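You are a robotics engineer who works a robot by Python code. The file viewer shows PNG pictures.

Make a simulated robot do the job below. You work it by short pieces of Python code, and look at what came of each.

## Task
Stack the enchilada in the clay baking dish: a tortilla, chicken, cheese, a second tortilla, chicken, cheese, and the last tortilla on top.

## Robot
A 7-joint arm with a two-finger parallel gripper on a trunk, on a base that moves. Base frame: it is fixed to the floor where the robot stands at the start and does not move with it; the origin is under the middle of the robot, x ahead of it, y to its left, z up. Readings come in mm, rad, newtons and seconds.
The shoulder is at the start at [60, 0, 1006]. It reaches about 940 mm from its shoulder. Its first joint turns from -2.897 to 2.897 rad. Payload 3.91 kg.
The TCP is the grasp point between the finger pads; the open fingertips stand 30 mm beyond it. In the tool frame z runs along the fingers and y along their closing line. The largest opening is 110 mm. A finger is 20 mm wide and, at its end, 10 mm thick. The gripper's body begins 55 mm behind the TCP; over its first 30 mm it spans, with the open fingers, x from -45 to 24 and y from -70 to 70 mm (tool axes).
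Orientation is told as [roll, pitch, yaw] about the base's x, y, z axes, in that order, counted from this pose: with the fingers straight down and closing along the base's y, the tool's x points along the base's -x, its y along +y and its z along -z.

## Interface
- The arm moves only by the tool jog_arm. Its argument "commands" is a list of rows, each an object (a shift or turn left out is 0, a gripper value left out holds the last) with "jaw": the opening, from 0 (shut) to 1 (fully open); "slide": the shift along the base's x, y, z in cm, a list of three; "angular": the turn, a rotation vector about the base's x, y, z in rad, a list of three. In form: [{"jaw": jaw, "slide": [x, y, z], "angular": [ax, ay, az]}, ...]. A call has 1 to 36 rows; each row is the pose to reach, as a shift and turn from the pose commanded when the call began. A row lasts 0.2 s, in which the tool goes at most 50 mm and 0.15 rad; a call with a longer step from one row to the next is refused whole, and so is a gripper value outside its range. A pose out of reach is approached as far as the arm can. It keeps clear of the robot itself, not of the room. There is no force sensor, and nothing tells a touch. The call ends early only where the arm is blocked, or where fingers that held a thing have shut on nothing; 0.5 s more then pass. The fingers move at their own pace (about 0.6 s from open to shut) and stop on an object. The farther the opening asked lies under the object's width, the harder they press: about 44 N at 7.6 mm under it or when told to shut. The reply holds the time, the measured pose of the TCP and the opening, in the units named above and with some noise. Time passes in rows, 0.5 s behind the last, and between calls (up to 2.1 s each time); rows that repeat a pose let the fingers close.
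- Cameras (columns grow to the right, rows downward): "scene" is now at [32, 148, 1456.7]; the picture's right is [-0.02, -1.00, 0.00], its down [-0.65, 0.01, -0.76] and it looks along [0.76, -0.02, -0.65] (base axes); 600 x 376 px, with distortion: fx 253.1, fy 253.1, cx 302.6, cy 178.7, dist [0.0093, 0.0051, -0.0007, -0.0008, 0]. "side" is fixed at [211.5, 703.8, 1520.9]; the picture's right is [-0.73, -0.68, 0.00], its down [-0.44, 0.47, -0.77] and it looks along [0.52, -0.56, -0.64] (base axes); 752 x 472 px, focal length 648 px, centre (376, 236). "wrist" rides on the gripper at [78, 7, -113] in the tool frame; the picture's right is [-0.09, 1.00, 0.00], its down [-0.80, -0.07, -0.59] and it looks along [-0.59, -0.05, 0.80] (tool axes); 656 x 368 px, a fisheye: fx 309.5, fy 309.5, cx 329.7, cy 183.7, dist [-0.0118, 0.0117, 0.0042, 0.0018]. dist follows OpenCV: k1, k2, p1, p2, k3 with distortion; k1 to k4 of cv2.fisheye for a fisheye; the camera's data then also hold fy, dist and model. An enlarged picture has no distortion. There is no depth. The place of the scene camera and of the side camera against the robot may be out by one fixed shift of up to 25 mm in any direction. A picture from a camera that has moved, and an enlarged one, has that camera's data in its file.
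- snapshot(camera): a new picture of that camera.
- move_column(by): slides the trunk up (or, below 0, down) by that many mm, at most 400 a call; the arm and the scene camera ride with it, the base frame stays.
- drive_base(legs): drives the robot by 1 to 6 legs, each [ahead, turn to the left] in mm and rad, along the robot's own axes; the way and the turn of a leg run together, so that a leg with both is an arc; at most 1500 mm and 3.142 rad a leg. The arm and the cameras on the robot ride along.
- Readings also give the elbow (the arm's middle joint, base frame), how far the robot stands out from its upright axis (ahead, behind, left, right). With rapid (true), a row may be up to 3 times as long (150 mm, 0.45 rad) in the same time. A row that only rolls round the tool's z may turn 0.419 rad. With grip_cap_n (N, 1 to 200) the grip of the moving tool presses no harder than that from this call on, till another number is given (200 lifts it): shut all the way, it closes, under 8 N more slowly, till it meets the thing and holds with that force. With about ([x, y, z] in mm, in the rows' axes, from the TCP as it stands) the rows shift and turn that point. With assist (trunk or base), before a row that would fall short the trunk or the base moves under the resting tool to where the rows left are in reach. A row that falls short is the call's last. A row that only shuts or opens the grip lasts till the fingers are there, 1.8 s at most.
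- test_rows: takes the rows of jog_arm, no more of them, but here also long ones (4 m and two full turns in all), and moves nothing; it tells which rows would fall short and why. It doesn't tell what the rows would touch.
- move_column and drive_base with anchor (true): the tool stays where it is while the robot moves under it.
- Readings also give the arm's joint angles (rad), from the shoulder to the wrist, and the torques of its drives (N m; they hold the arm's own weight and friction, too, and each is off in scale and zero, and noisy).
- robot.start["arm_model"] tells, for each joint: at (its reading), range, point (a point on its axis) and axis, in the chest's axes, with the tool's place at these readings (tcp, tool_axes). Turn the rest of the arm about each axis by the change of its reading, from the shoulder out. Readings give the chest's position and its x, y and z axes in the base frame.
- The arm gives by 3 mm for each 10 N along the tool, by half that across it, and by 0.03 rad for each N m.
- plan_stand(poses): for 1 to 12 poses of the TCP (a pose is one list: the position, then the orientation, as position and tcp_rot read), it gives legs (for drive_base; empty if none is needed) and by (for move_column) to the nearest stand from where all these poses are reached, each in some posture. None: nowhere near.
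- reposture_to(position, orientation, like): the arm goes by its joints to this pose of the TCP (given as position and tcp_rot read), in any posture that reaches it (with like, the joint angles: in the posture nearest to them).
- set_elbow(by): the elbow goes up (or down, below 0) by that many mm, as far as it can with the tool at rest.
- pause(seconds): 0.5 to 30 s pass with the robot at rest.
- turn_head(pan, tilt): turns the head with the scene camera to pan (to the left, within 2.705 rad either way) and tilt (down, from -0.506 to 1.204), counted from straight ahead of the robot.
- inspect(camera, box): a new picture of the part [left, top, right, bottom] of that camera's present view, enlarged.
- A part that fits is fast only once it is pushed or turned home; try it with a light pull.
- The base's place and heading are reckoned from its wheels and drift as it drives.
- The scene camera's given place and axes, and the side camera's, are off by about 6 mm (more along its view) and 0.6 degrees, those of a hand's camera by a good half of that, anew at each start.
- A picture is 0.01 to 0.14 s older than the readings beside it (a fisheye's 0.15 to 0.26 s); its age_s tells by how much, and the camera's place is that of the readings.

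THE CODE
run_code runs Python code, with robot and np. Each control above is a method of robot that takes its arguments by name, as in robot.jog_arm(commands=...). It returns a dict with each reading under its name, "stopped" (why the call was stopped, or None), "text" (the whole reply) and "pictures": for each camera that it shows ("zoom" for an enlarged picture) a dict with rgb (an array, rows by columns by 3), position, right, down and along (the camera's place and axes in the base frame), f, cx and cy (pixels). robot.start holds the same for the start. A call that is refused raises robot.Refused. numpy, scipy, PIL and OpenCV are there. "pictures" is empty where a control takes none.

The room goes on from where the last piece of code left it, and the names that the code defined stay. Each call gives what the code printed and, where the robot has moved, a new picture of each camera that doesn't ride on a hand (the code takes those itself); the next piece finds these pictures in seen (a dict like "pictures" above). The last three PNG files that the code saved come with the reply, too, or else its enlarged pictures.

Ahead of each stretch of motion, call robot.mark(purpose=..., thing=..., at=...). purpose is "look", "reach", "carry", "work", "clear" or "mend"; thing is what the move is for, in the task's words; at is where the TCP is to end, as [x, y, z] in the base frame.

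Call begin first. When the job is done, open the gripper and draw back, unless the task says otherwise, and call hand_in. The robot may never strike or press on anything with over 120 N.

Request:
begin()

```text
The code runs in /workdir/runs/start0.
clock: 0.0
position: [387.1, 181.7, 1097.6]
tcp_rot: [0.0, 0.002, 0.0]
gripper_width: 110.1
joint angles: [-0.424, -0.016, 0.082, 1.932, 0.002, 1.223, 0.506]
joint torques: [0.31, -8.64, -0.76, -8.14, 0.01, 0.02, -0.06]
elbow: [86.5, 14.2, 1387.5]
trunk travel left (down, up): [-451.0, 159.0]
robot x, y, heading: [4.2, -1.8, -0.002]
stands out: [440.0, 250.0, 258.0, 258.0]
chest position: [-0.0, 0.8, 1005.4]
chest axes: [[1.0, 0.0, 0.0], [0.0, 1.0, -0.0001], [0.0, 0.0001, 1.0]]
head pan, tilt: [-0.021, 0.702]
at 0 s; pictures: scene, side
```

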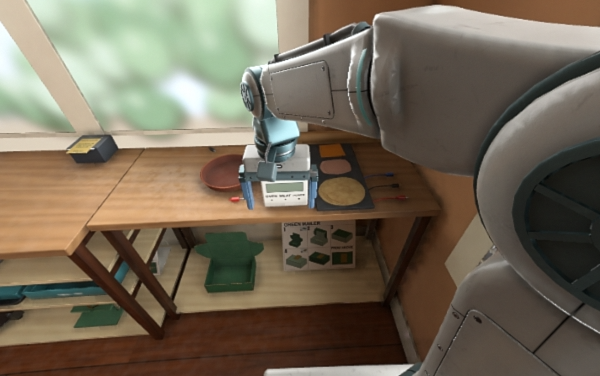

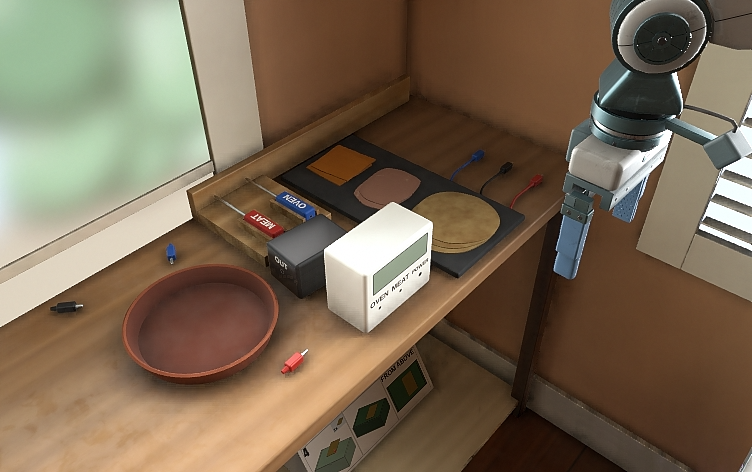

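```python
print(robot.start.keys())
print(robot.start['arm_model'])
for k,v in robot.start['pictures'].items(): print(k,{a:b for a,b in v.items() if a!='rgb'})
r1=robot.inspect(camera='side',box=[290,120,540,290])
r2=robot.inspect(camera='scene',box=[300,135,400,220])
r3=robot.inspect(camera='side',box=[100,230,330,400])
print({a:b for a,b in r1['pictures']['zoom'].items() if a!='rgb'}, r1['pictures']['zoom']['rgb'].shape)
```

```text
dict_keys(['stopped', 'text', 'clock', 'position', 'tcp_rot', 'gripper_width', 'joint angles', 'joint torques', 'elbow', 'trunk travel left (down, up)', 'robot x, y, heading', 'stands out', 'chest position', 'chest axes', 'head pan, tilt', 'pictures', 'arm_model'])
{'at': [-0.42446, -0.01501, 0.08255, 1.93278, 0.00122, 1.22348, 0.50667], 'range': [[-2.86234, 2.86234], [-1.46608, 2.05949], [-2.56563, 2.56563], [0.03491, 2.56563], [-2.86234, 2.86234], [-2.00713, 2.00713], [-3.00197, 3.00197]], 'point': [[60.0, -0.1, -159.9], [60.0, -0.1, 0.1], [58.4, -0.8, 114.1], [87.8, 15.8, 380.6], [191.2, 73.2, 378.0], [386.9, 181.8, 297.1], [386.9, 181.8, 227.1]], 'axis': [[0.0, 0.0001, -1.0], [-0.4119, 0.9112, 0.0001], [-0.0136, -0.0063, 0.9999], [-0.4856, 0.8742, -0.0011], [0.8222, 0.4563, -0.3402], [-0.4852, 0.8744, 0.0], [0.0001, 0.0001, -1.0]], 'slides': [False, False, False, False, False, False, False], 'tcp': [386.9, 181.8, 92.1], 'tool_axes': [[-1.0, 0.0, -0.0001], [0.0, 1.0, 0.0001], [0.0001, 0.0001, -1.0]]}
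scene {'position': array([  32. ,  148. , 1456.7]), 'right': array([-2.020e-02, -9.998e-01,  1.000e-04]), 'down': array([-0.6451,  0.0129, -0.764 ]), 'along': array([ 0.7638, -0.0155, -0.6452]), 'f': 253.1, 'cx': 302.6, 'cy': 178.7, 'fy': 253.1, 'dist': array([ 0.0093,  0.0051, -0.0007, -0.0008,  0.    ]), 'model': 'radial', 'age_s': 0.091}
wrist {'position': array([ 307.5,  188.6, 1210.4]), 'right': array([ 8.700e-02,  9.962e-01, -1.000e-04]), 'down': array([ 0.8008, -0.0699,  0.5948]), 'along': array([ 0.5924, -0.0518, -0.804 ]), 'f': 309.5, 'cx': 329.7, 'cy': 183.7, 'fy': 309.5, 'dist': array([-0.0118,  0.0117,  0.0042,  0.0018]), 'model': 'fisheye', 'age_s': 0.207}
side {'position': array([ 211.5,  703.8, 1520.9]), 'right': array([-0.7314, -0.682 ,  0.    ]), 'down': array([-0.4362,  0.4678, -0.7687]), 'along': array([ 0.5242, -0.5622, -0.6396]), 'f': 648.4, 'cx': 376.0, 'cy': 236.0, 'age_s': 0.092}
{'position': array([ 211.5,  703.8, 1520.9]), 'right': array([-0.7314, -0.682 ,  0.    ]), 'down': array([-0.4362,  0.4678, -0.7687]), 'along': array([ 0.5242, -0.5622, -0.6396]), 'f': 1800.3, 'cx': 267.7, 'cy': 322.1, 'age_s': 0.092} (472, 752, 3)
at 0 s; pictures: 002_zoom.png, 003_zoom.png, 004_zoom.png
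```

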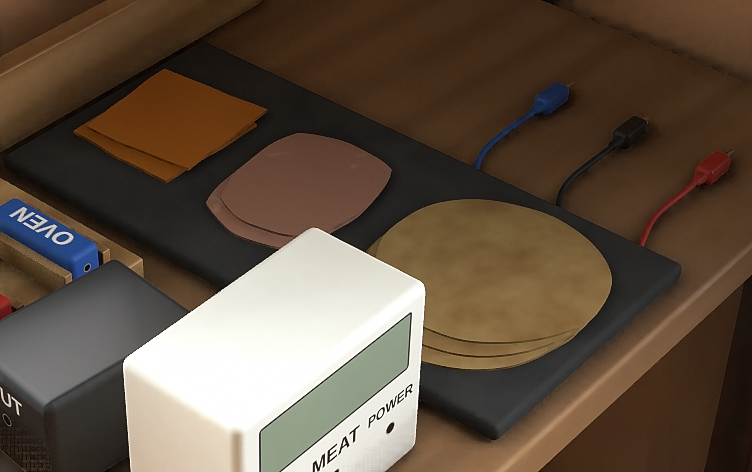

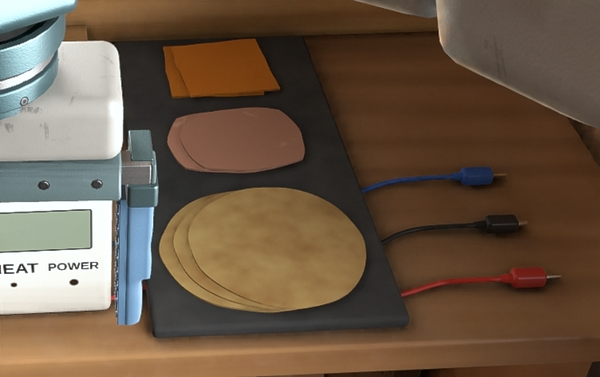

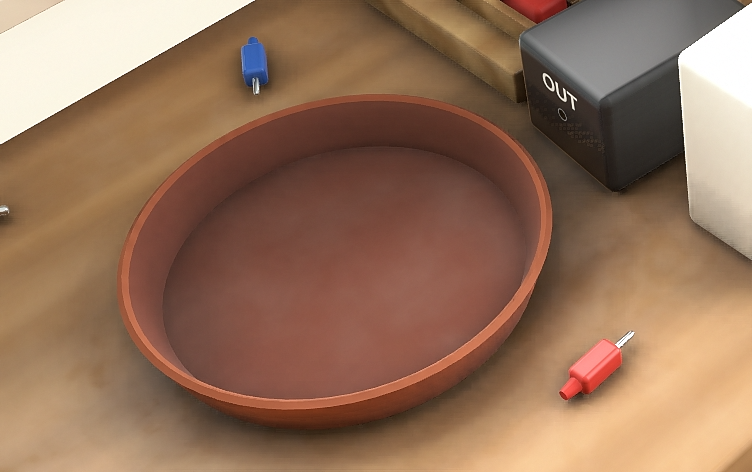

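```python
from PIL import Image
import cv2
Z={}
def insp(name,cam,box,scale=2):
    r=robot.inspect(camera=cam,box=box); p=r['pictures']['zoom']; Z[name]=p
    im=Image.fromarray(p['rgb']); im=im.resize((int(im.width*scale),int(im.height*scale)),Image.LANCZOS); im.save(name+'.png'); return p
def snap(name,cam,scale=2):
    r=robot.snapshot(camera=cam); p=r['pictures'][cam]; Z[name]=p
    im=Image.fromarray(p['rgb']); im=im.resize((int(im.width*scale),int(im.height*scale)),Image.LANCZOS); im.save(name+'.png'); return p
insp('s_tort','side',[400,180,525,265])
insp('s_ch','side',[300,135,425,215])
snap('w0','wrist')
```

```text
at 0 s; pictures: s_tort.png, s_ch.png, w0.png
```

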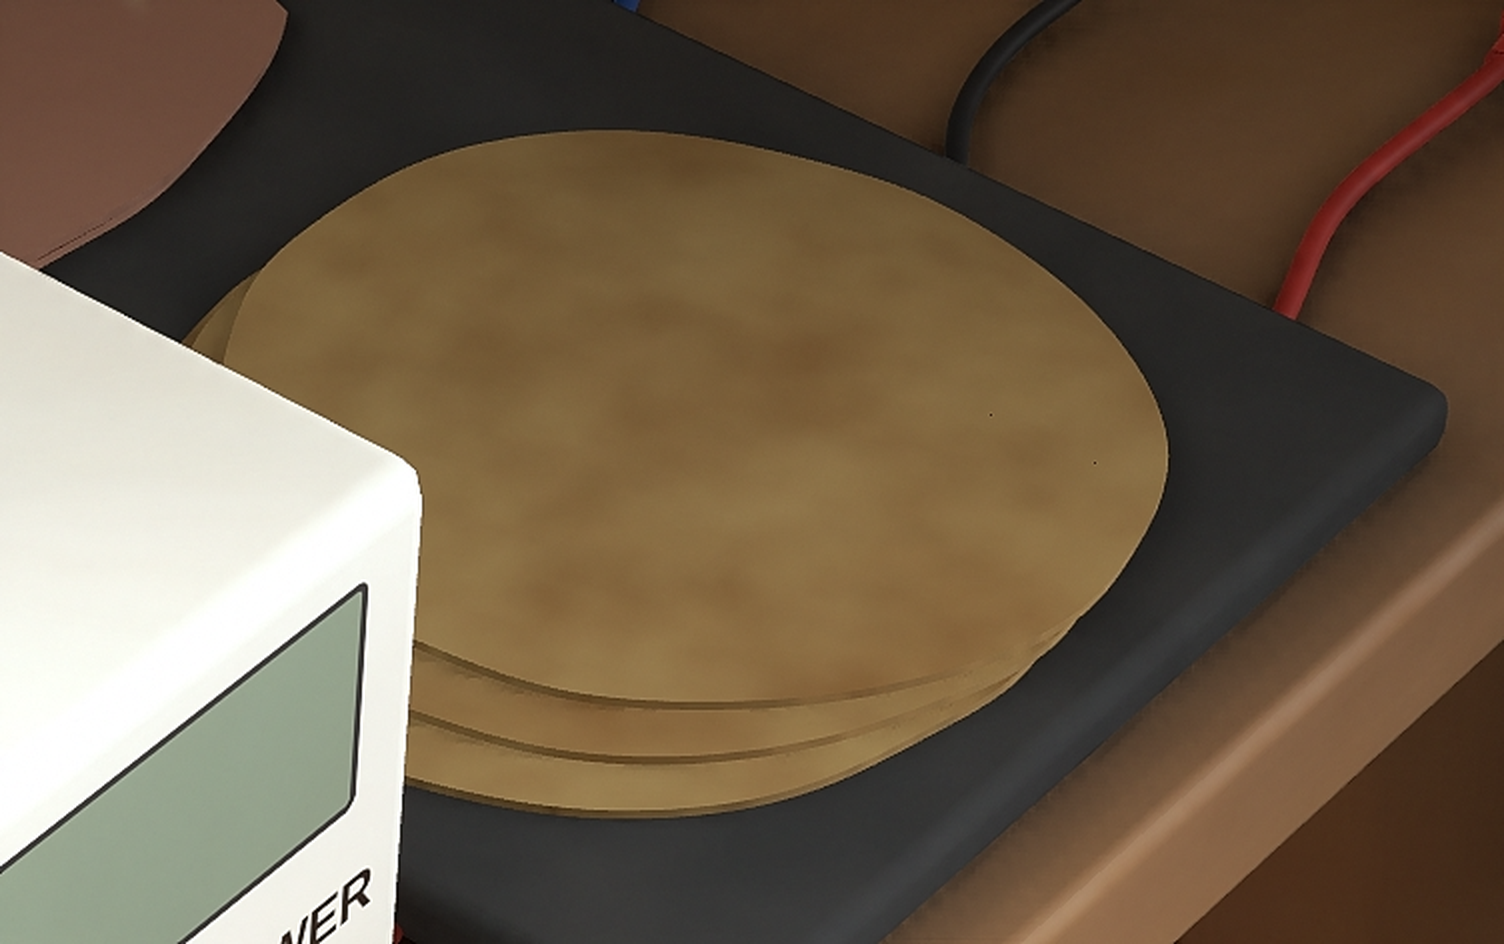

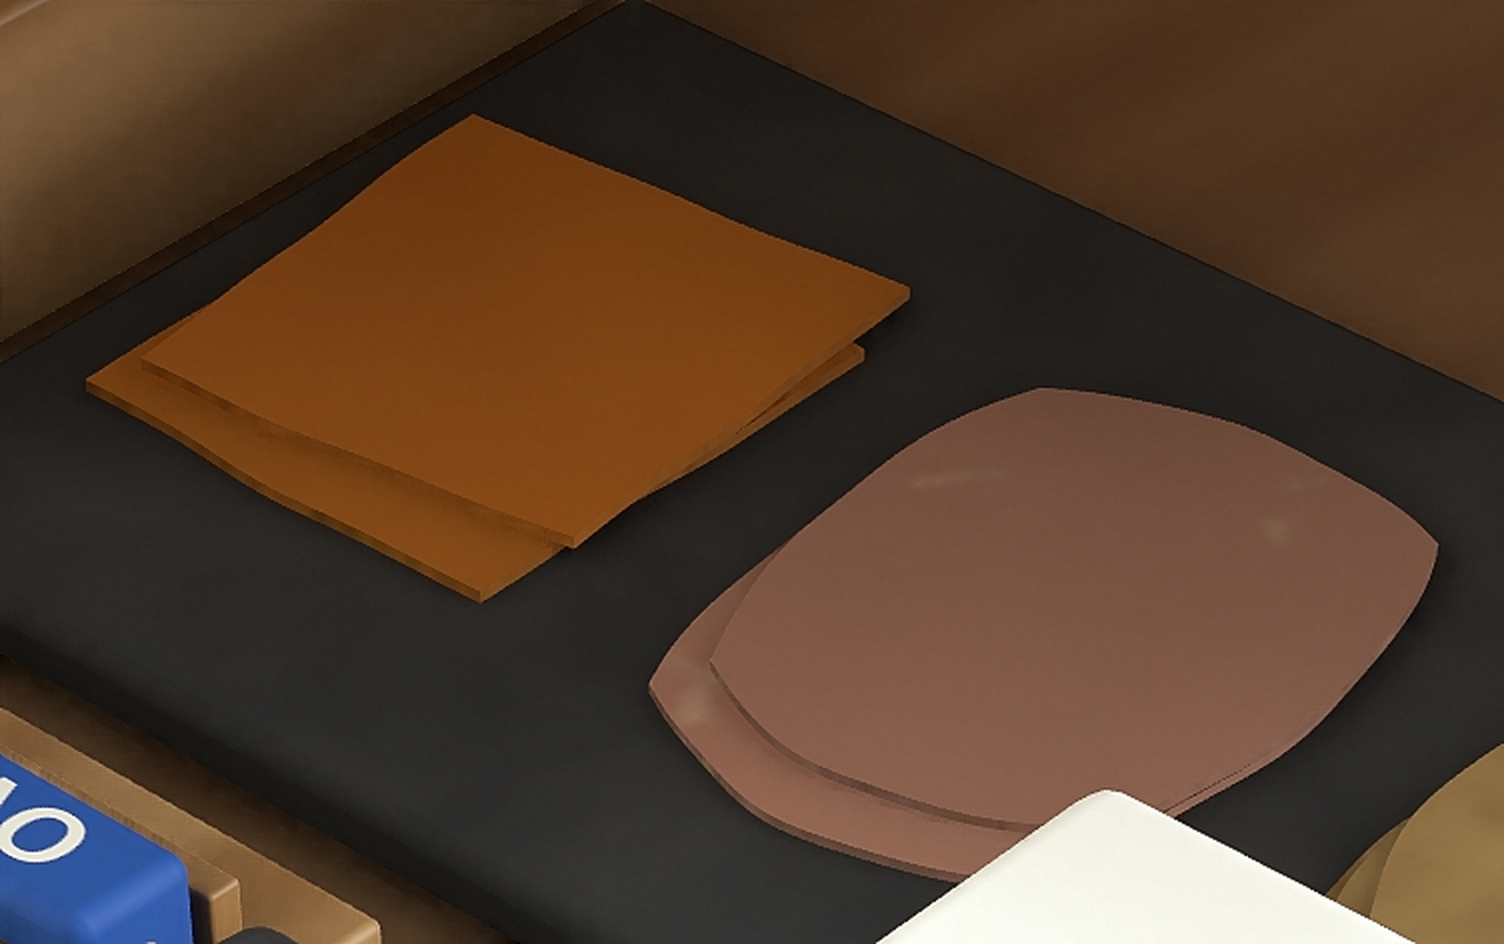

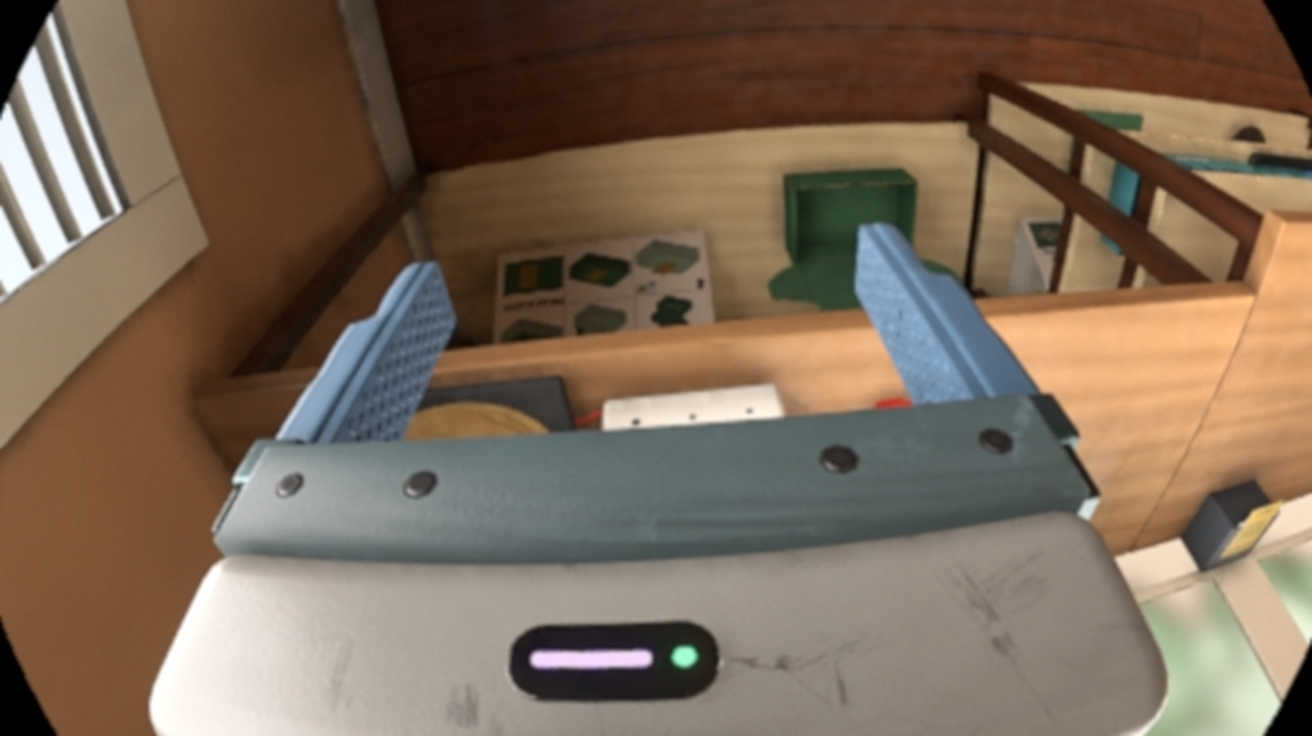

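```python
def ray(p,u,v):
    fx=p['f']; fy=p.get('fy',fx)
    x=(u-p['cx'])/fx; y=(v-p['cy'])/fy
    m=p.get('model')
    if m=='fisheye':
        k=np.array(p['dist']); td=np.hypot(x,y); th=td
        for _ in range(20):
            th=td/(1+k[0]*th**2+k[1]*th**4+k[2]*th**6+k[3]*th**8)
        s=np.sin(th)/max(td,1e-9); d=p['right']*x*s+p['down']*y*s+p['along']*np.cos(th)
    else:
        if m=='radial':
            K=np.array([[fx,0,p['cx']],[0,fy,p['cy']],[0,0,1.]])
            x,y=cv2.undistortPoints(np.array([[[u,v]]],float),K,np.array(p['dist']))[0,0]
        d=p['right']*x+p['down']*y+p['along']
    return np.array(p['position'],float), d/np.linalg.norm(d)
def proj(p,X):
    d=np.array(X,float)-p['position']; c=np.array([d@p['right'],d@p['down'],d@p['along']])
    fx=p['f']; fy=p.get('fy',fx); m=p.get('model')
    if m=='fisheye':
        k=p['dist']; r=np.hypot(c[0],c[1]); th=np.arctan2(r,c[2]); td=th*(1+k[0]*th**2+k[1]*th**4+k[2]*th**6+k[3]*th**8)
        x,y=c[:2]/max(r,1e-9)*td
    else:
        x,y=c[:2]/c[2]
        if m=='radial':
            k1,k2,p1,p2,k3=p['dist']; r2=x*x+y*y; s=1+k1*r2+k2*r2*r2+k3*r2**3
            x,y=x*s+2*p1*x*y+p2*(r2+2*x*x), y*s+p1*(r2+2*y*y)+2*p2*x*y
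    return np.array([fx*x+p['cx'],fy*y+p['cy']])
def tri(rs):
    A=np.zeros((3,3));b=np.zeros(3)
    for o,d in rs:
        M=np.eye(3)-np.outer(d,d);A+=M;b+=M@o
    X=np.linalg.solve(A,b); return X,[float(np.linalg.norm(np.cross(X-o,d))) for o,d in rs]
def onz(p,u,v,z):
    o,d=ray(p,u,v); return o+d*(z-o[2])/d[2]
def R2(name,u,v,s=2): return ray(Z[name],(u+.5)/s-.5,(v+.5)/s-.5)
def O2(name,u,v,z,s=2): return onz(Z[name],(u+.5)/s-.5,(v+.5)/s-.5,z)
np.set_printoptions(precision=1,suppress=True)
insp('c_a','scene',[305,138,385,188])
insp('c_b','scene',[305,168,385,218])
insp('c_d','scene',[185,145,285,208])
```

```text
at 0 s; pictures: c_a.png, c_b.png, c_d.png
```

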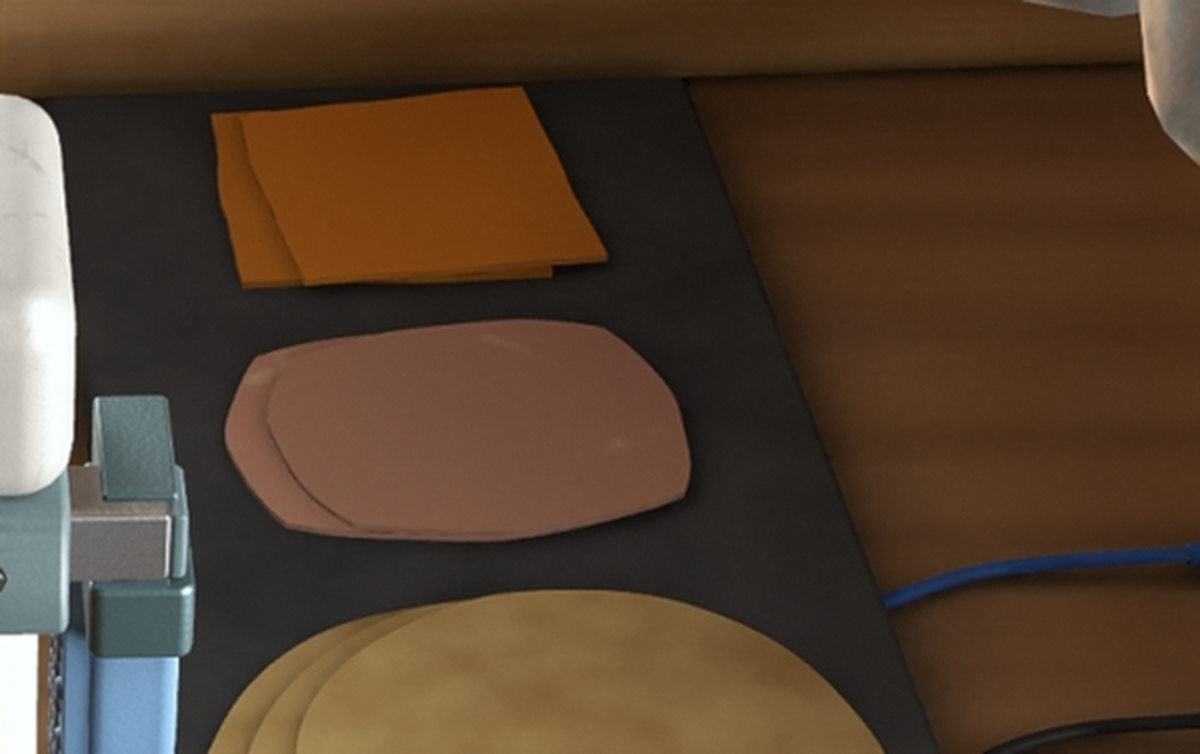

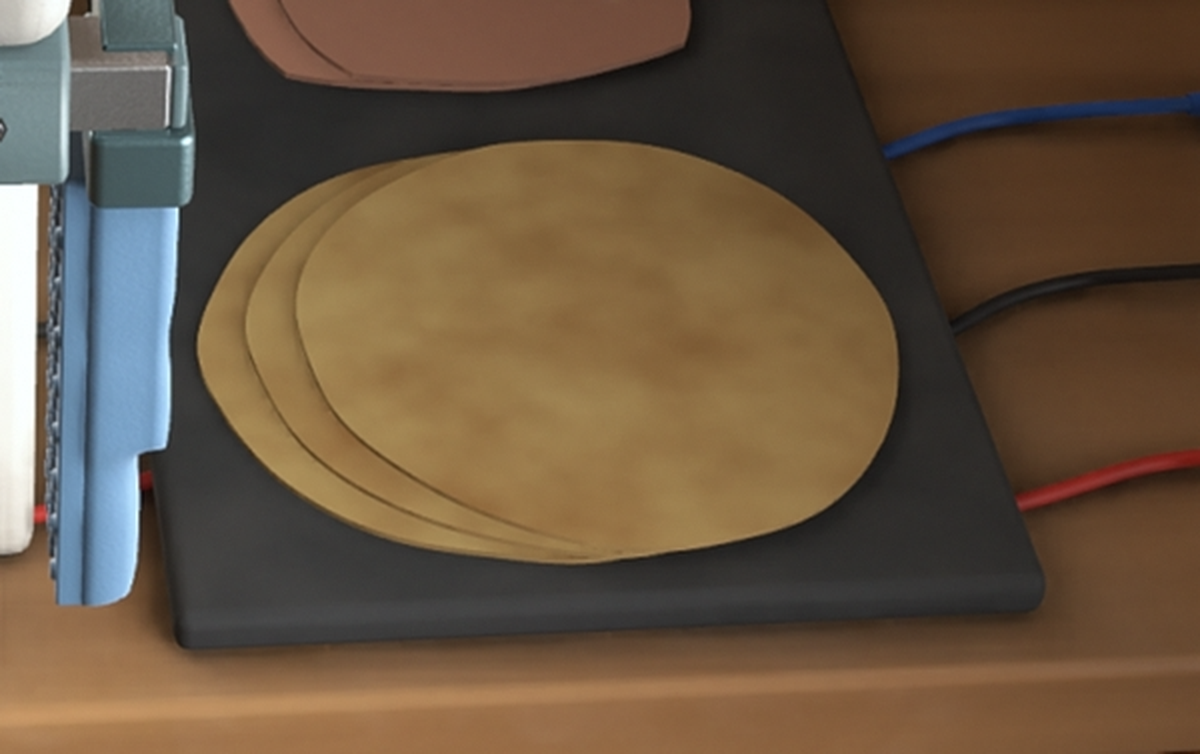

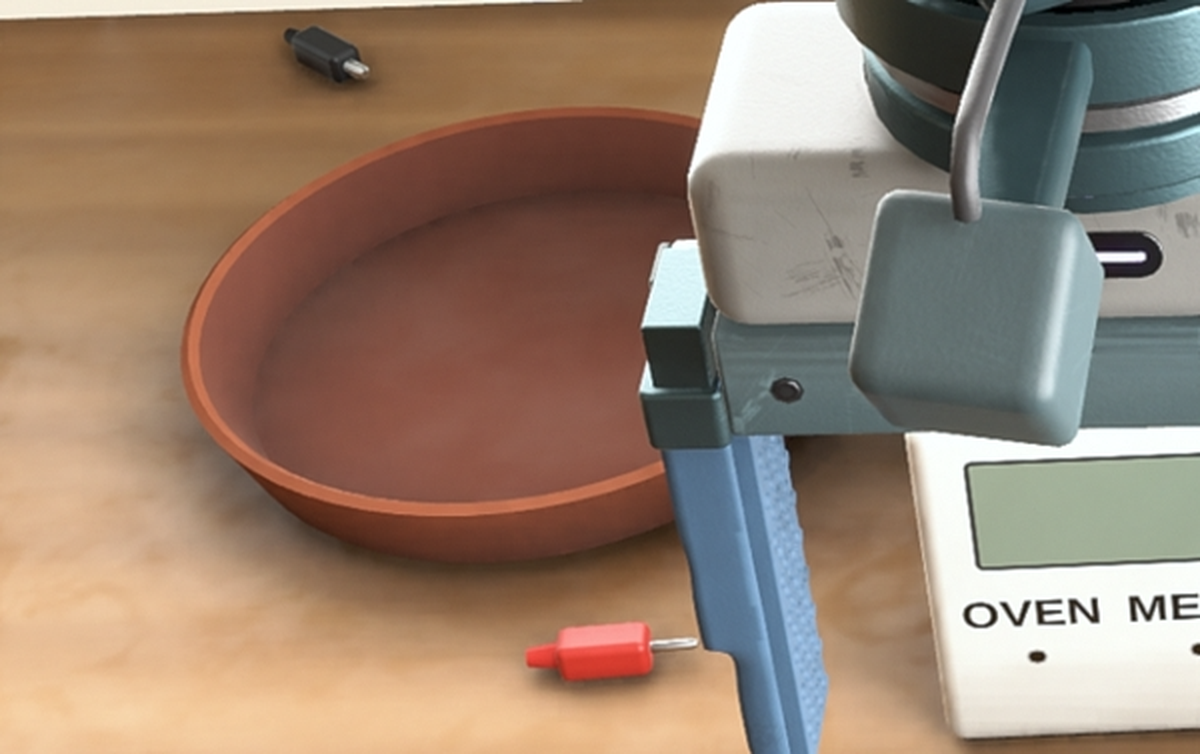

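```python
pairs={'ch1 far right':(('c_a',523,87),('s_ch',474,114)),
'ch1 near right':(('c_a',607,256),('s_ch',909,287)),
'ch1 near left':(('c_a',304,279),('s_ch',574,538)),
'ch1 far left':(('c_a',240,114),('s_ch',142,358)),
'ch2 far left':(('c_a',211,114),('s_ch',87,379)),
'ch2 near left':(('c_a',242,283),('s_ch',481,593)),
'ch2 near right':(('c_a',552,270),('s_ch',863,349)),
'k1 far right':(('c_a',605,327),('s_ch',1042,388)),
'k1 near right':(('c_a',686,493),('s_ch',1438,544)),
'k2 far left':(('c_a',256,357),('s_ch',650,683)),
'board nr':(('c_b',1038,574),('s_tort',1440,392)),
'board fr':(('c_a',684,79),('s_ch',636,0)),
}
for k,(a,b) in pairs.items(): print(k,tri([R2(*a),R2(*b)]))
insp('s_f','side',[535,170,665,290])
insp('c_f','scene',[235,165,325,221])
insp('s_d','side',[110,245,320,395])
```

```text
ch1 far right (array([1003.4,  -40.6,  845. ]), [4.385829921332725, 4.385829921332622])
ch1 near right (array([916.4, -53. , 843.8]), [4.378045780557203, 4.378045780557034])
ch1 near left (array([905.6,  33.9, 844.5]), [4.20993003334566, 4.209930033345673])
ch1 far left (array([990.7,  45.4, 844.5]), [4.221722972560557, 4.2217229725603636])
ch2 far left (array([994.7,  53.6, 842.3]), [4.5087442605174735, 4.50874426051739])
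ch2 near left (array([908.8,  50.9, 841.3]), [4.345153635928479, 4.345153635928316])
ch2 near right (array([911.4, -36.7, 842.4]), [4.089646537580154, 4.089646537580217])
k1 far right (array([882.5, -47.3, 843.1]), [3.9391555718566464, 3.939155571856951])
k1 near right (array([809.7, -57.8, 842.4]), [4.083462200935231, 4.08346220093516])
k2 far left (array([873.8,  49.7, 841.2]), [4.276825180841, 4.276825180841059])
board nr (array([ 619.1, -105.2,  839.6]), [2.9168656657643623, 2.916865665764295])
board fr (array([1016.7,  -92. ,  838.7]), [4.374356158530696, 4.374356158530793])
at 0 s; pictures: s_f.png, c_f.png, s_d.png
```

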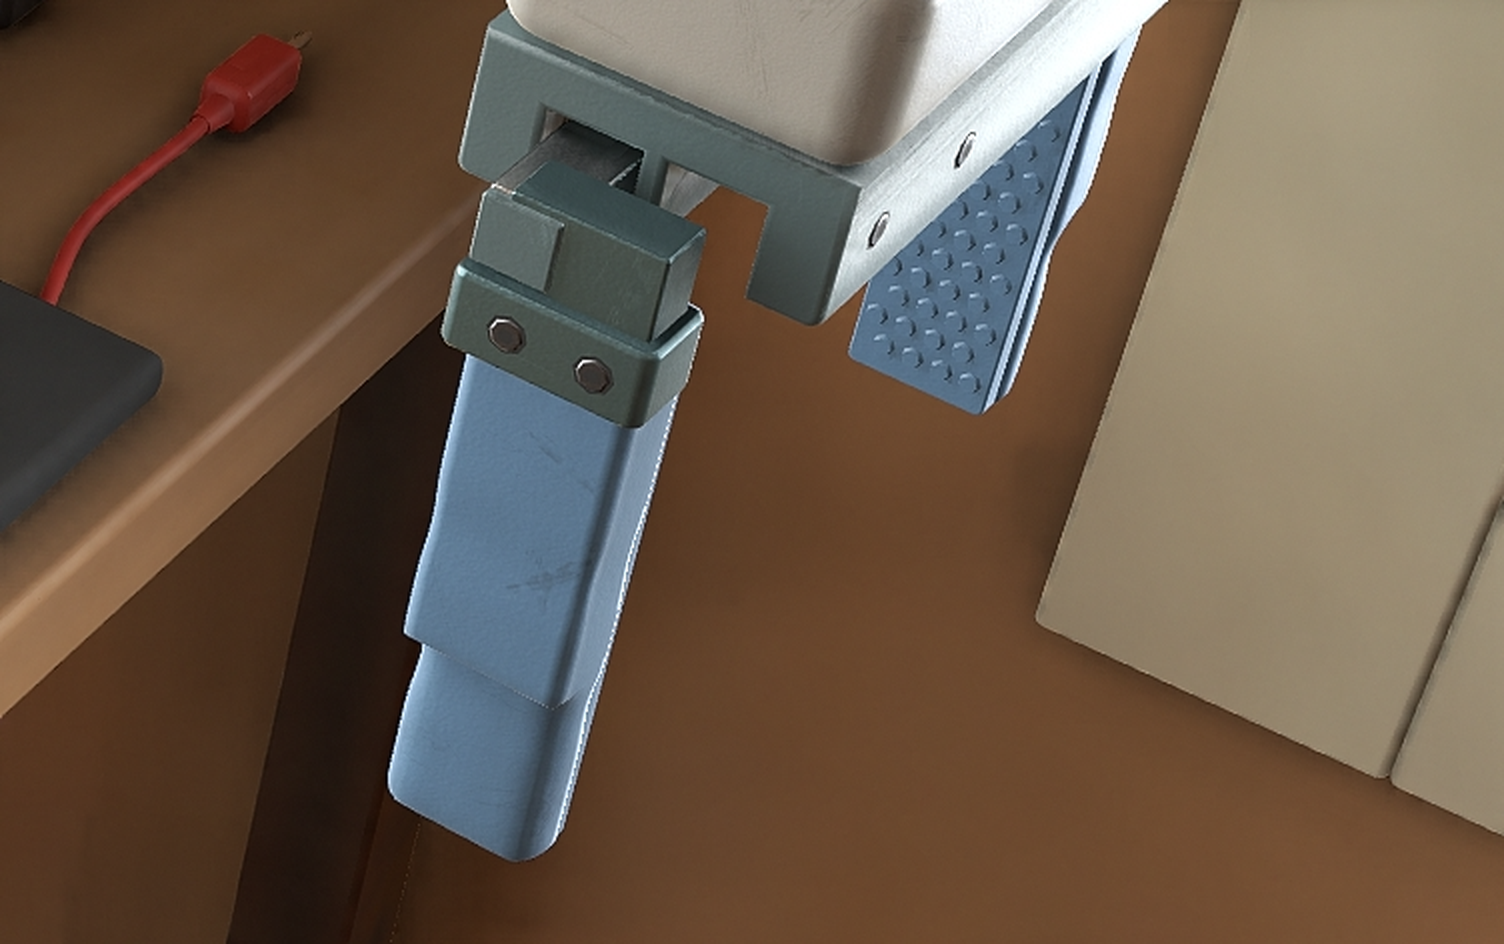

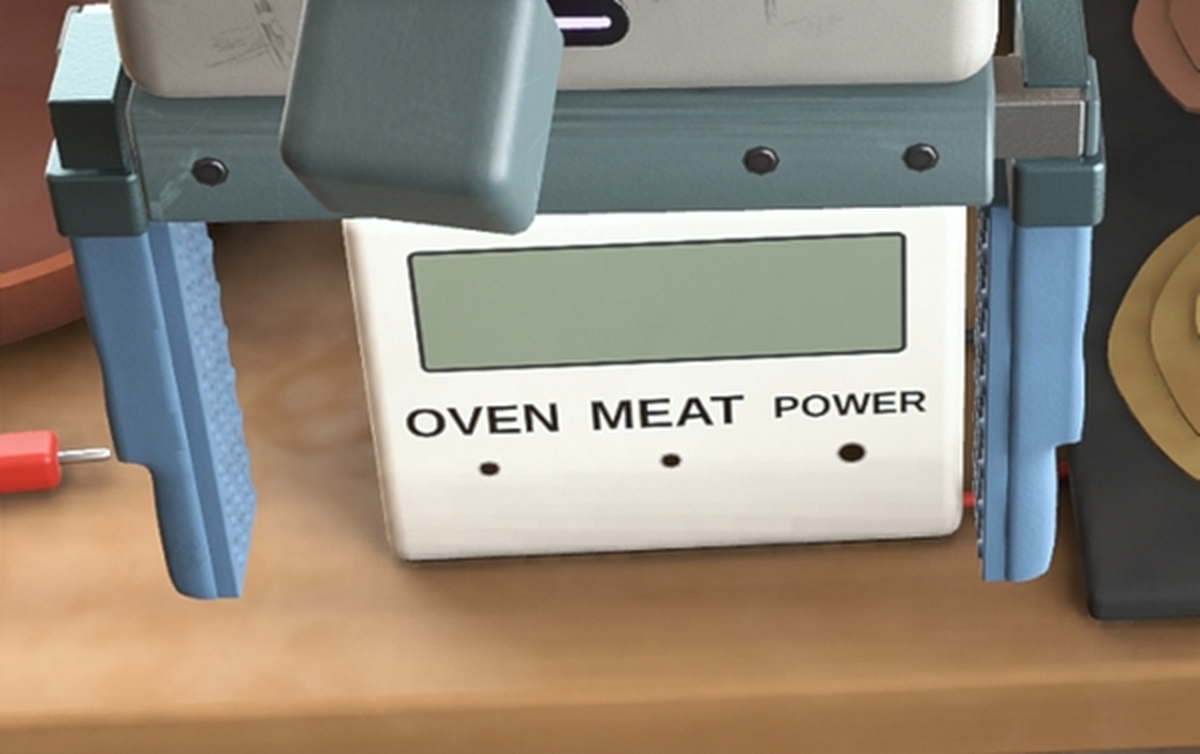

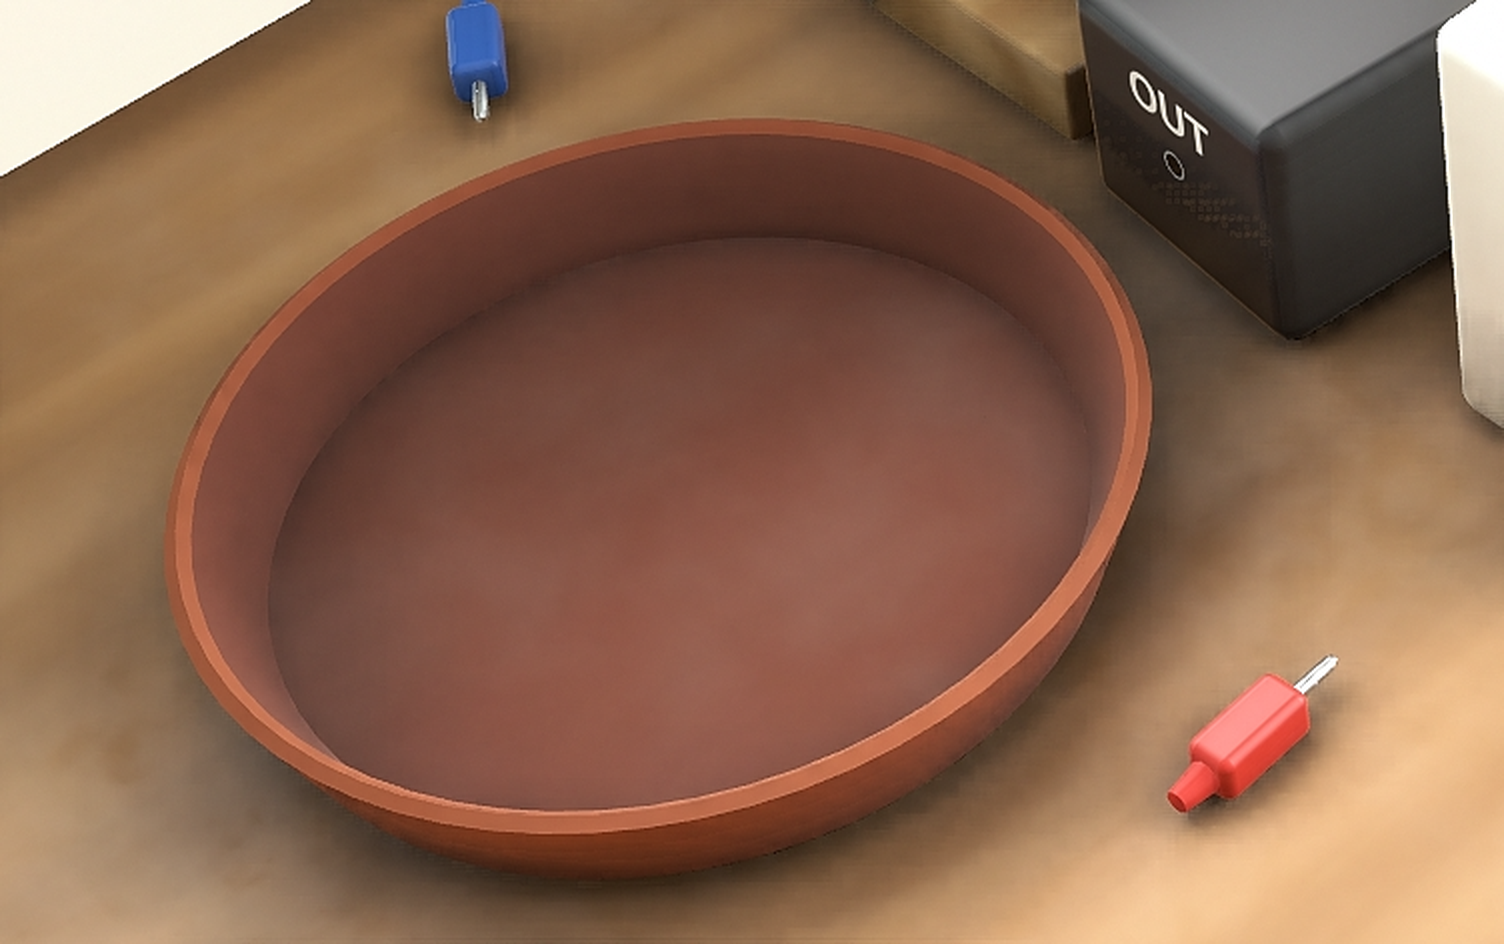

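```python
def P2(name,X,s=2): return (proj(Z[name],X)+.5)*s-.5
for n,X,uv in [('c_f',[377,236.8,1067.5],(242,596)),('c_f',[377,126.8,1067.5],(983,581)),('s_f',[377,126.8,1067.5],(980,415)),('s_f',[397,126.8,1067.5],(849,355))]:
    print(n,P2(n,X),uv)
print(tri([R2('c_f',983,581),R2('s_f',980,415)]))
print('screw',tri([R2('c_f',209,171),R2('s_f',879,230)]))
print('screw w',P2('w0',[377,236.8,1067.5]),P2('w0',[377,126.8,1067.5]),P2('w0',[397,236.8,1067.5]),P2('w0',[397,126.8,1067.5]))
print('plug tip',tri([R2('c_d',697,642),R2('s_d',1336,659)]))
print('plug end',tri([R2('c_d',528,657),R2('s_d',1178,801)]))
insp('s_u','side',[255,190,445,340])
insp('s_all','side',[180,60,600,330])
snap('sc0','scene')
```

```text
c_f [270.7 685.6] (242, 596)
c_f [994.2 674.7] (983, 581)
s_f [972.5 566.4] (980, 415)
s_f [838.5 503.2] (849, 355)
(array([ 380. ,  127.9, 1089.4]), [3.086062762172246, 3.0860627621721224])
screw (array([ 366.8,  228.9, 1181.7]), [3.0634025626288945, 3.0634025626290047])
screw w [866.4 243. ] [454.1 275.1] [860.5 307.9] [471.8 336.4]
plug tip (array([674.3, 342.5, 830.9]), [4.225037904105837, 4.2250379041057835])
plug end (array([670. , 391.1, 830.3]), [4.538760192082756, 4.538760192082653])
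at 0 s; pictures: s_u.png, s_all.png, sc0.png
```

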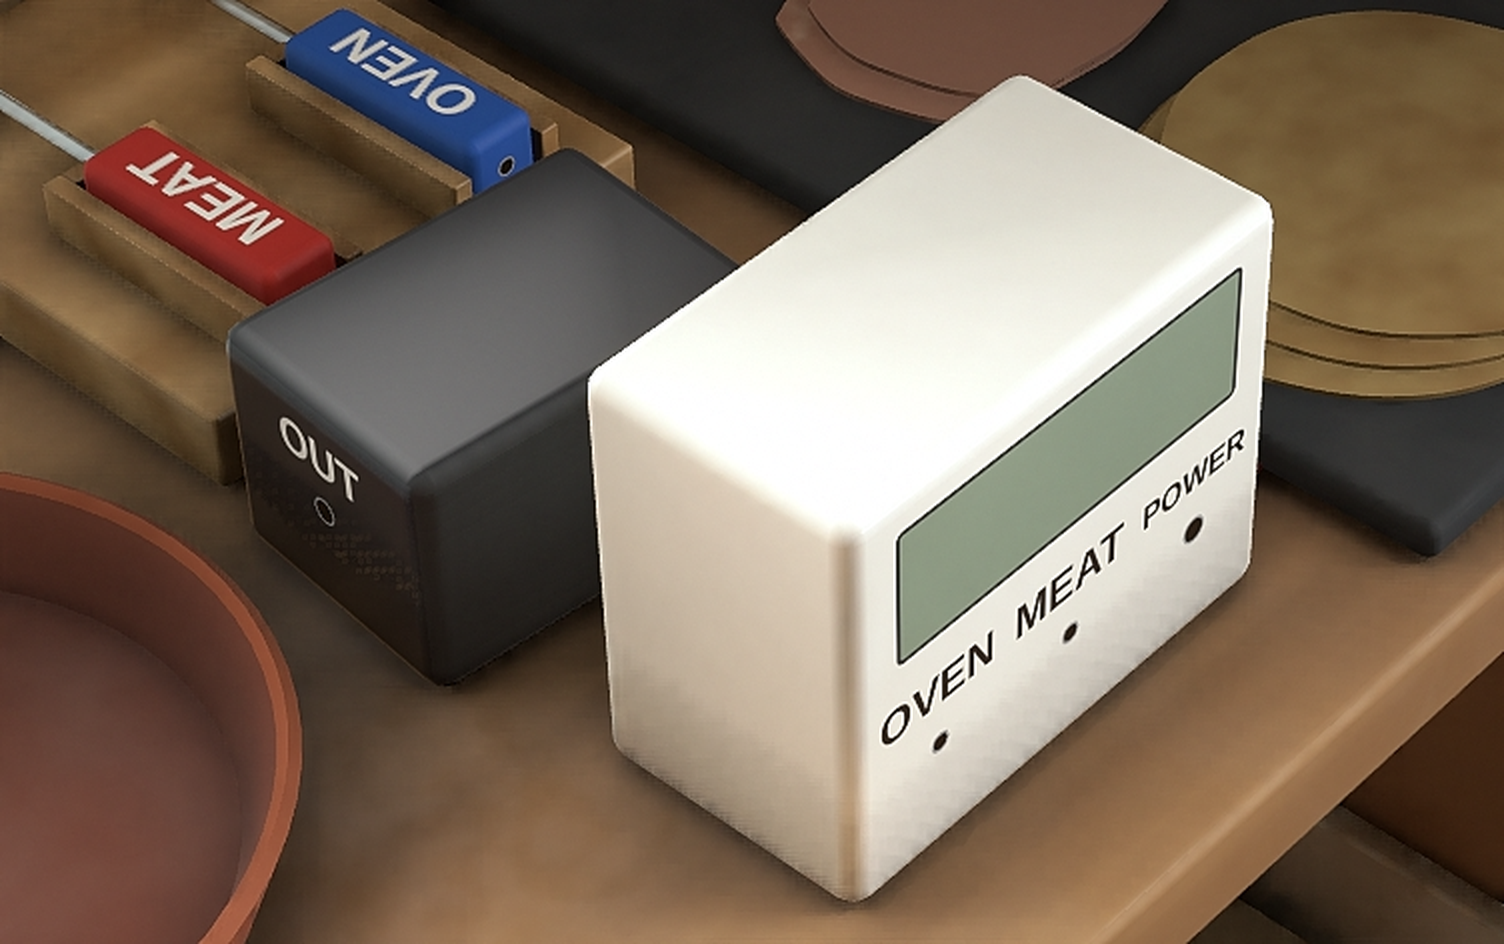

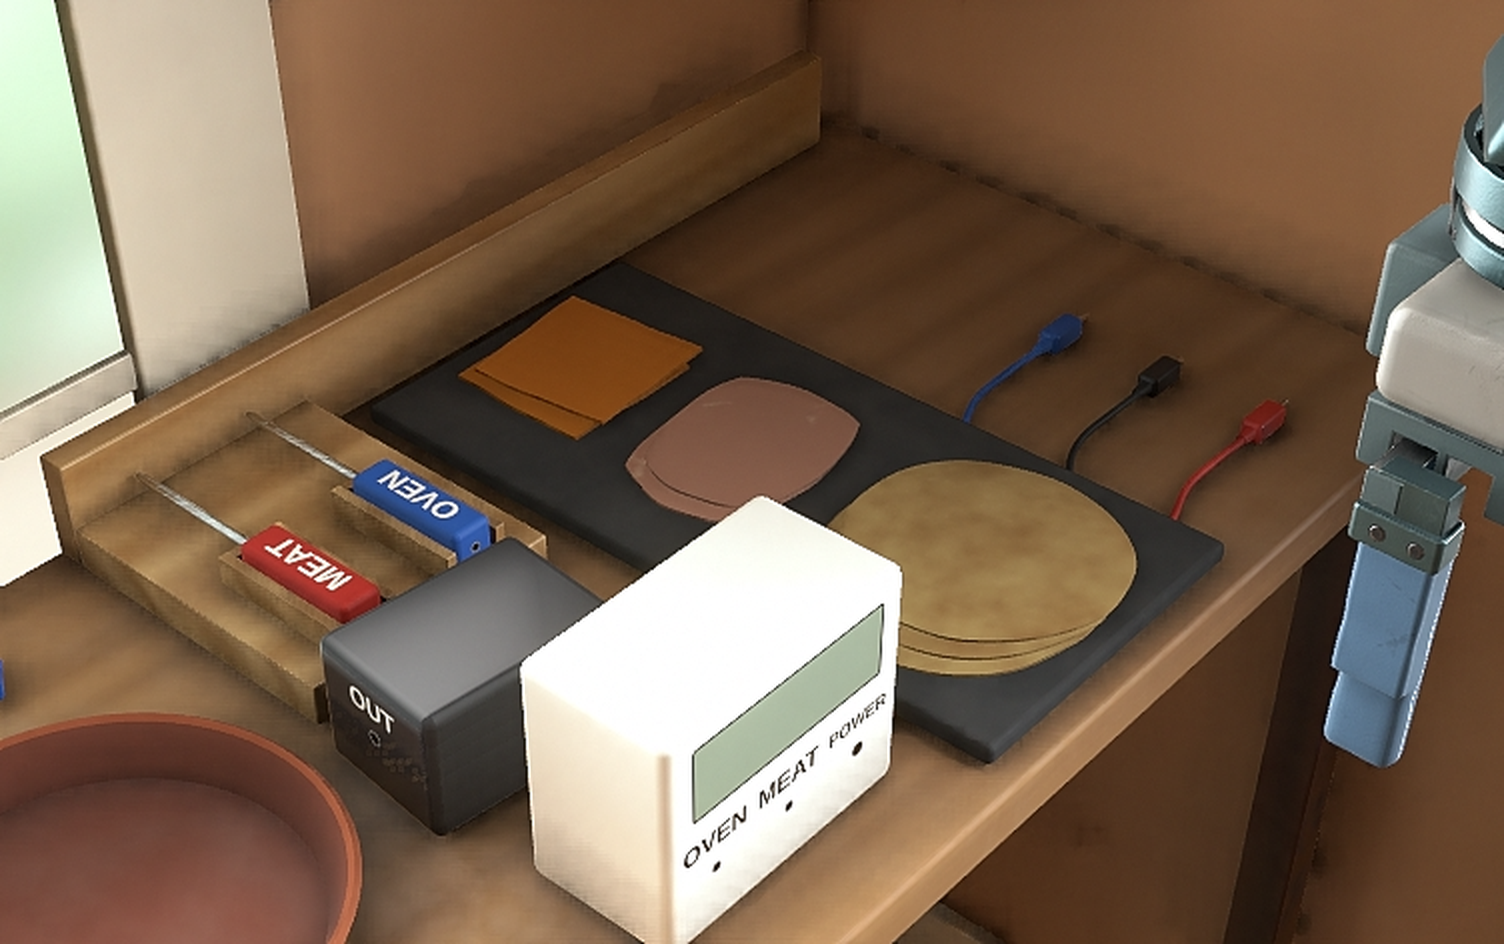

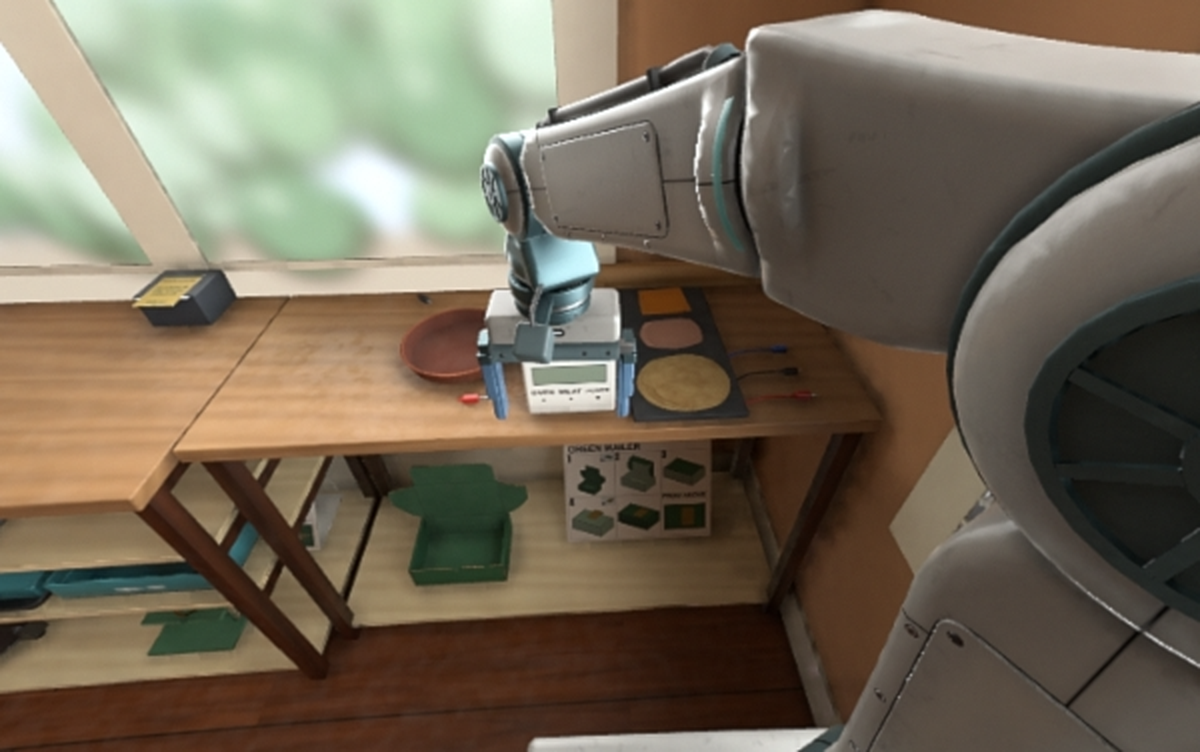

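```python
from scipy.optimize import least_squares
from scipy.spatial.transform import Rotation as Rot
def corr(p,dp,dr):
    q=dict(p); R=Rot.from_rotvec(dr).as_matrix()
    q['position']=np.array(p['position'])+dp
    for k in('right','down','along'): q[k]=R@np.array(p[k])
    return q
def un(u,v,s=2): return np.array([(u+.5)/s-.5,(v+.5)/s-.5])
pairs['plug tip']=(('c_d',697,642),('s_d',1336,659))
pairs['screw']=(('c_f',209,171),('s_f',879,230))
pairs['h1']=(('c_f',489,468),('s_u',940,741))
pairs['h2']=(('c_f',671,460),('s_u',1070,632))
pairs['h3']=(('c_f',851,452),('s_u',1193,529))
known=[('c_f',[377,236.8,1067.5],(242,596)),('c_f',[377,126.8,1067.5],(983,581)),('s_f',[377,126.8,1067.5],(980,415)),('s_f',[397,126.8,1067.5],(849,355))]
names=list(pairs)
X0=np.array([tri([R2(*a),R2(*b)])[0] for a,b in pairs.values()])
def cam(n,x):
    return corr(Z[n],x[0:3]+x[3:6],x[6:9]) if n[0]=='c' else corr(Z[n],x[0:3]+x[9:12],x[12:15])
def res(x):
    r=[x[0:3]/15,x[3:6]/4,x[6:9]/.006,x[9:12]/4,x[12:15]/.006]
    X=x[15:].reshape(-1,3)
    for Xi,obs in zip(X,pairs.values()):
        for n,u,v in obs: r.append((proj(cam(n,x),Xi)-un(u,v))/1.2)
    for n,Xi,uv in known: r.append((proj(cam(n,x),Xi)-un(*uv))/2)
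    g=lambda k:X[names.index(k)][2]
    r.append([(g('h1')-g('h3'))/.3,(g('board nr')-g('board fr'))/1.5])
    return np.concatenate(r)
s=least_squares(res,np.r_[np.zeros(15),X0.ravel()],x_scale='jac'); xc=s.x
print(s.cost,xc[:6],xc[6:9]*57.3,xc[9:12],xc[12:15]*57.3)
for n,Xi in zip(names,xc[15:].reshape(-1,3)): print(n,Xi)
def OC(n,u,v,z): return onz(cam(n,xc),*un(u,v),z)
def circ(P):
    P=np.array(P)[:,:2]; A=np.c_[2*P,np.ones(len(P))]; c=np.linalg.lstsq(A,(P**2).sum(1),rcond=None)[0]; r=np.sqrt(c[2]+c[0]**2+c[1]**2)
    return c[:2],round(r,1),round(np.std(np.linalg.norm(P-c[:2],axis=1)),2)
rim_s=[(191,545),(240,380),(400,240),(600,155),(770,135),(950,170),(1080,270),(1127,400),(1080,555),(900,715),(570,811),(340,762),(230,660)]
rim_c=[(202,350),(260,235),(400,155),(590,116),(690,126),(250,445),(450,502),(650,468)]
for z in (830,840,850): print(z,circ([OC('s_d',*p,z) for p in rim_s]),circ([OC('c_d',*p,z) for p in rim_c]))
fl_s=[(268,600),(300,490),(450,330),(600,260),(770,237),(950,280),(1060,380),(1092,490),(300,720)]
fl_c=[(560,193),(440,218),(330,280),(680,198),(256,400)]
for z in (800,805,810,815): print(z,circ([OC('s_d',*p,z) for p in fl_s]),circ([OC('c_d',*p,z) for p in fl_c]))
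t_c=[(296,310),(340,215),(470,150),(600,140),(750,180),(860,270),(899,370),(860,480),(750,538),(600,553),(450,495),(340,415)]
t_s=[(225,355),(290,245),(450,152),(620,130),(850,172),(1050,285),(1168,460),(1100,600),(900,692),(700,703),(430,645)]
for z in (815,820,825): print(z,circ([OC('s_tort',*p,z) for p in t_s]),circ([OC('c_b',*p,z) for p in t_c]))
```

```text
4.249178454692577 [ -3.9  -1.3 -21.    0.8  -0.9   0.8] [ 0.2 -0.2 -0.2] [-1.1  0.8 -2.2] [0. 0. 0.]
ch1 far right [1003.1  -43.3  822.3]
ch1 near right [915.6 -55.4 821.2]
ch1 near left [904.6  31.9 822.2]
ch1 far left [990.2  43.2 822. ]
ch2 far left [994.2  51.3 820. ]
ch2 near left [907.8  48.9 819.1]
ch2 near right [910.4 -39.  819.8]
k1 far right [881.4 -49.5 820.5]
k1 near right [808.3 -59.8 819.9]
k2 far left [872.6  47.8 819. ]
board nr [ 617.  -106.9  816.7]
board fr [1016.3  -94.7  816.1]
plug tip [671.9 341.9 810.4]
screw [ 364.1  227.7 1160. ]
h1 [634.6 237.  839.2]
h2 [636.3 191.4 839. ]
h3 [637.8 146.1 839.2]
830 (array([813.3, 412.2]), np.float64(101.5), np.float64(0.64)) (array([815.4, 415.6]), np.float64(102.1), np.float64(0.69))
840 (array([804.2, 416.5]), np.float64(99.9), np.float64(0.63)) (array([802.4, 411.2]), np.float64(100.4), np.float64(0.67))
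850 (array([795.1, 420.9]), np.float64(98.4), np.float64(0.62)) (array([789.4, 406.7]), np.float64(98.7), np.float64(0.66))
800 (array([818., 410.]), np.float64(91.8), np.float64(0.64)) (array([822.1, 417.8]), np.float64(92.5), np.float64(0.38))
805 (array([813.7, 412.1]), np.float64(91.2), np.float64(0.64)) (array([815.9, 415.7]), np.float64(91.8), np.float64(0.38))
810 (array([809.3, 414.2]), np.float64(90.5), np.float64(0.63)) (array([809.7, 413.5]), np.float64(91.0), np.float64(0.37))
815 (array([804.9, 416.3]), np.float64(89.9), np.float64(0.63)) (array([803.4, 411.4]), np.float64(90.3), np.float64(0.37))
815 (array([700.3, -26.1]), np.float64(71.5), np.float64(1.79)) (array([702.2, -21.4]), np.float64(72.5), np.float64(1.58))
820 (array([696.7, -20.7]), np.float64(71.0), np.float64(1.77)) (array([696.8, -20. ]), np.float64(71.9), np.float64(1.57))
825 (array([693.1, -15.4]), np.float64(70.5), np.float64(1.76)) (array([691.4, -18.7]), np.float64(71.3), np.float64(1.56))
at 0 s; pictures: none, as the robot has not moved
```

```python
print('unit base',OC('s_u',855,902,803),OC('s_u',612,745,803),OC('s_u',1250,572,803))
for z in (905,915,925): print(z,'unit top',OC('s_u',848,530,z),OC('s_u',592,375,z),OC('s_u',1272,205,z),OC('s_u',1020,74,z))
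print('table edge',OC('sc0',185,450,803),OC('sc0',880,418,803),OC('s_all',1360,480,803))
print('backsplash',OC('s_all',70,560,803),OC('s_all',820,140,803),[OC('s_all',60,467,z) for z in (860,880)])
print(robot.plan_stand(poses=[[950,-5,850,0,0,0],[697,-20,850,0,0,0],[809,414,845,0,0,0],[809,414,1050,0,0,0],[950,-5,1050,0,0,0],[809,480,950,0,0,0]]))
```

```text
unit base [638.3 261.2 803. ] [713.6 264.8 803. ] [641.5 117.5 803. ]
905 unit top [648.  251.7 905. ] [724.  254.2 905. ] [652.2 104.7 905. ] [729.  106.9 905. ]
915 unit top [640.6 259.3 915. ] [715.3 261.8 915. ] [644.7 114.8 915. ] [720.2 117.  915. ]
925 unit top [633.1 266.9 925. ] [706.6 269.4 925. ] [637.2 124.9 925. ] [711.4 127.1 925. ]
table edge [560.5 799.4 803. ] [ 605.8 -326.4  803. ] [ 602.5 -216.6  803. ]
backsplash [1032.8  276.1  803. ] [1045.1 -303.8  803. ] [array([1028.4,  272.7,  860. ]), array([1002.6,  286.2,  880. ])]
{'stopped': None, 'text': 'legs: [[0.0, 0.244], [309.2, 0.0], [0.0, -0.244]]\nby: 100.0', 'legs': [[0.0, 0.244], [309.2, 0.0], [0.0, -0.244]], 'by': 100.0, 'pictures': {}}
at 0 s; pictures: scene, side
```

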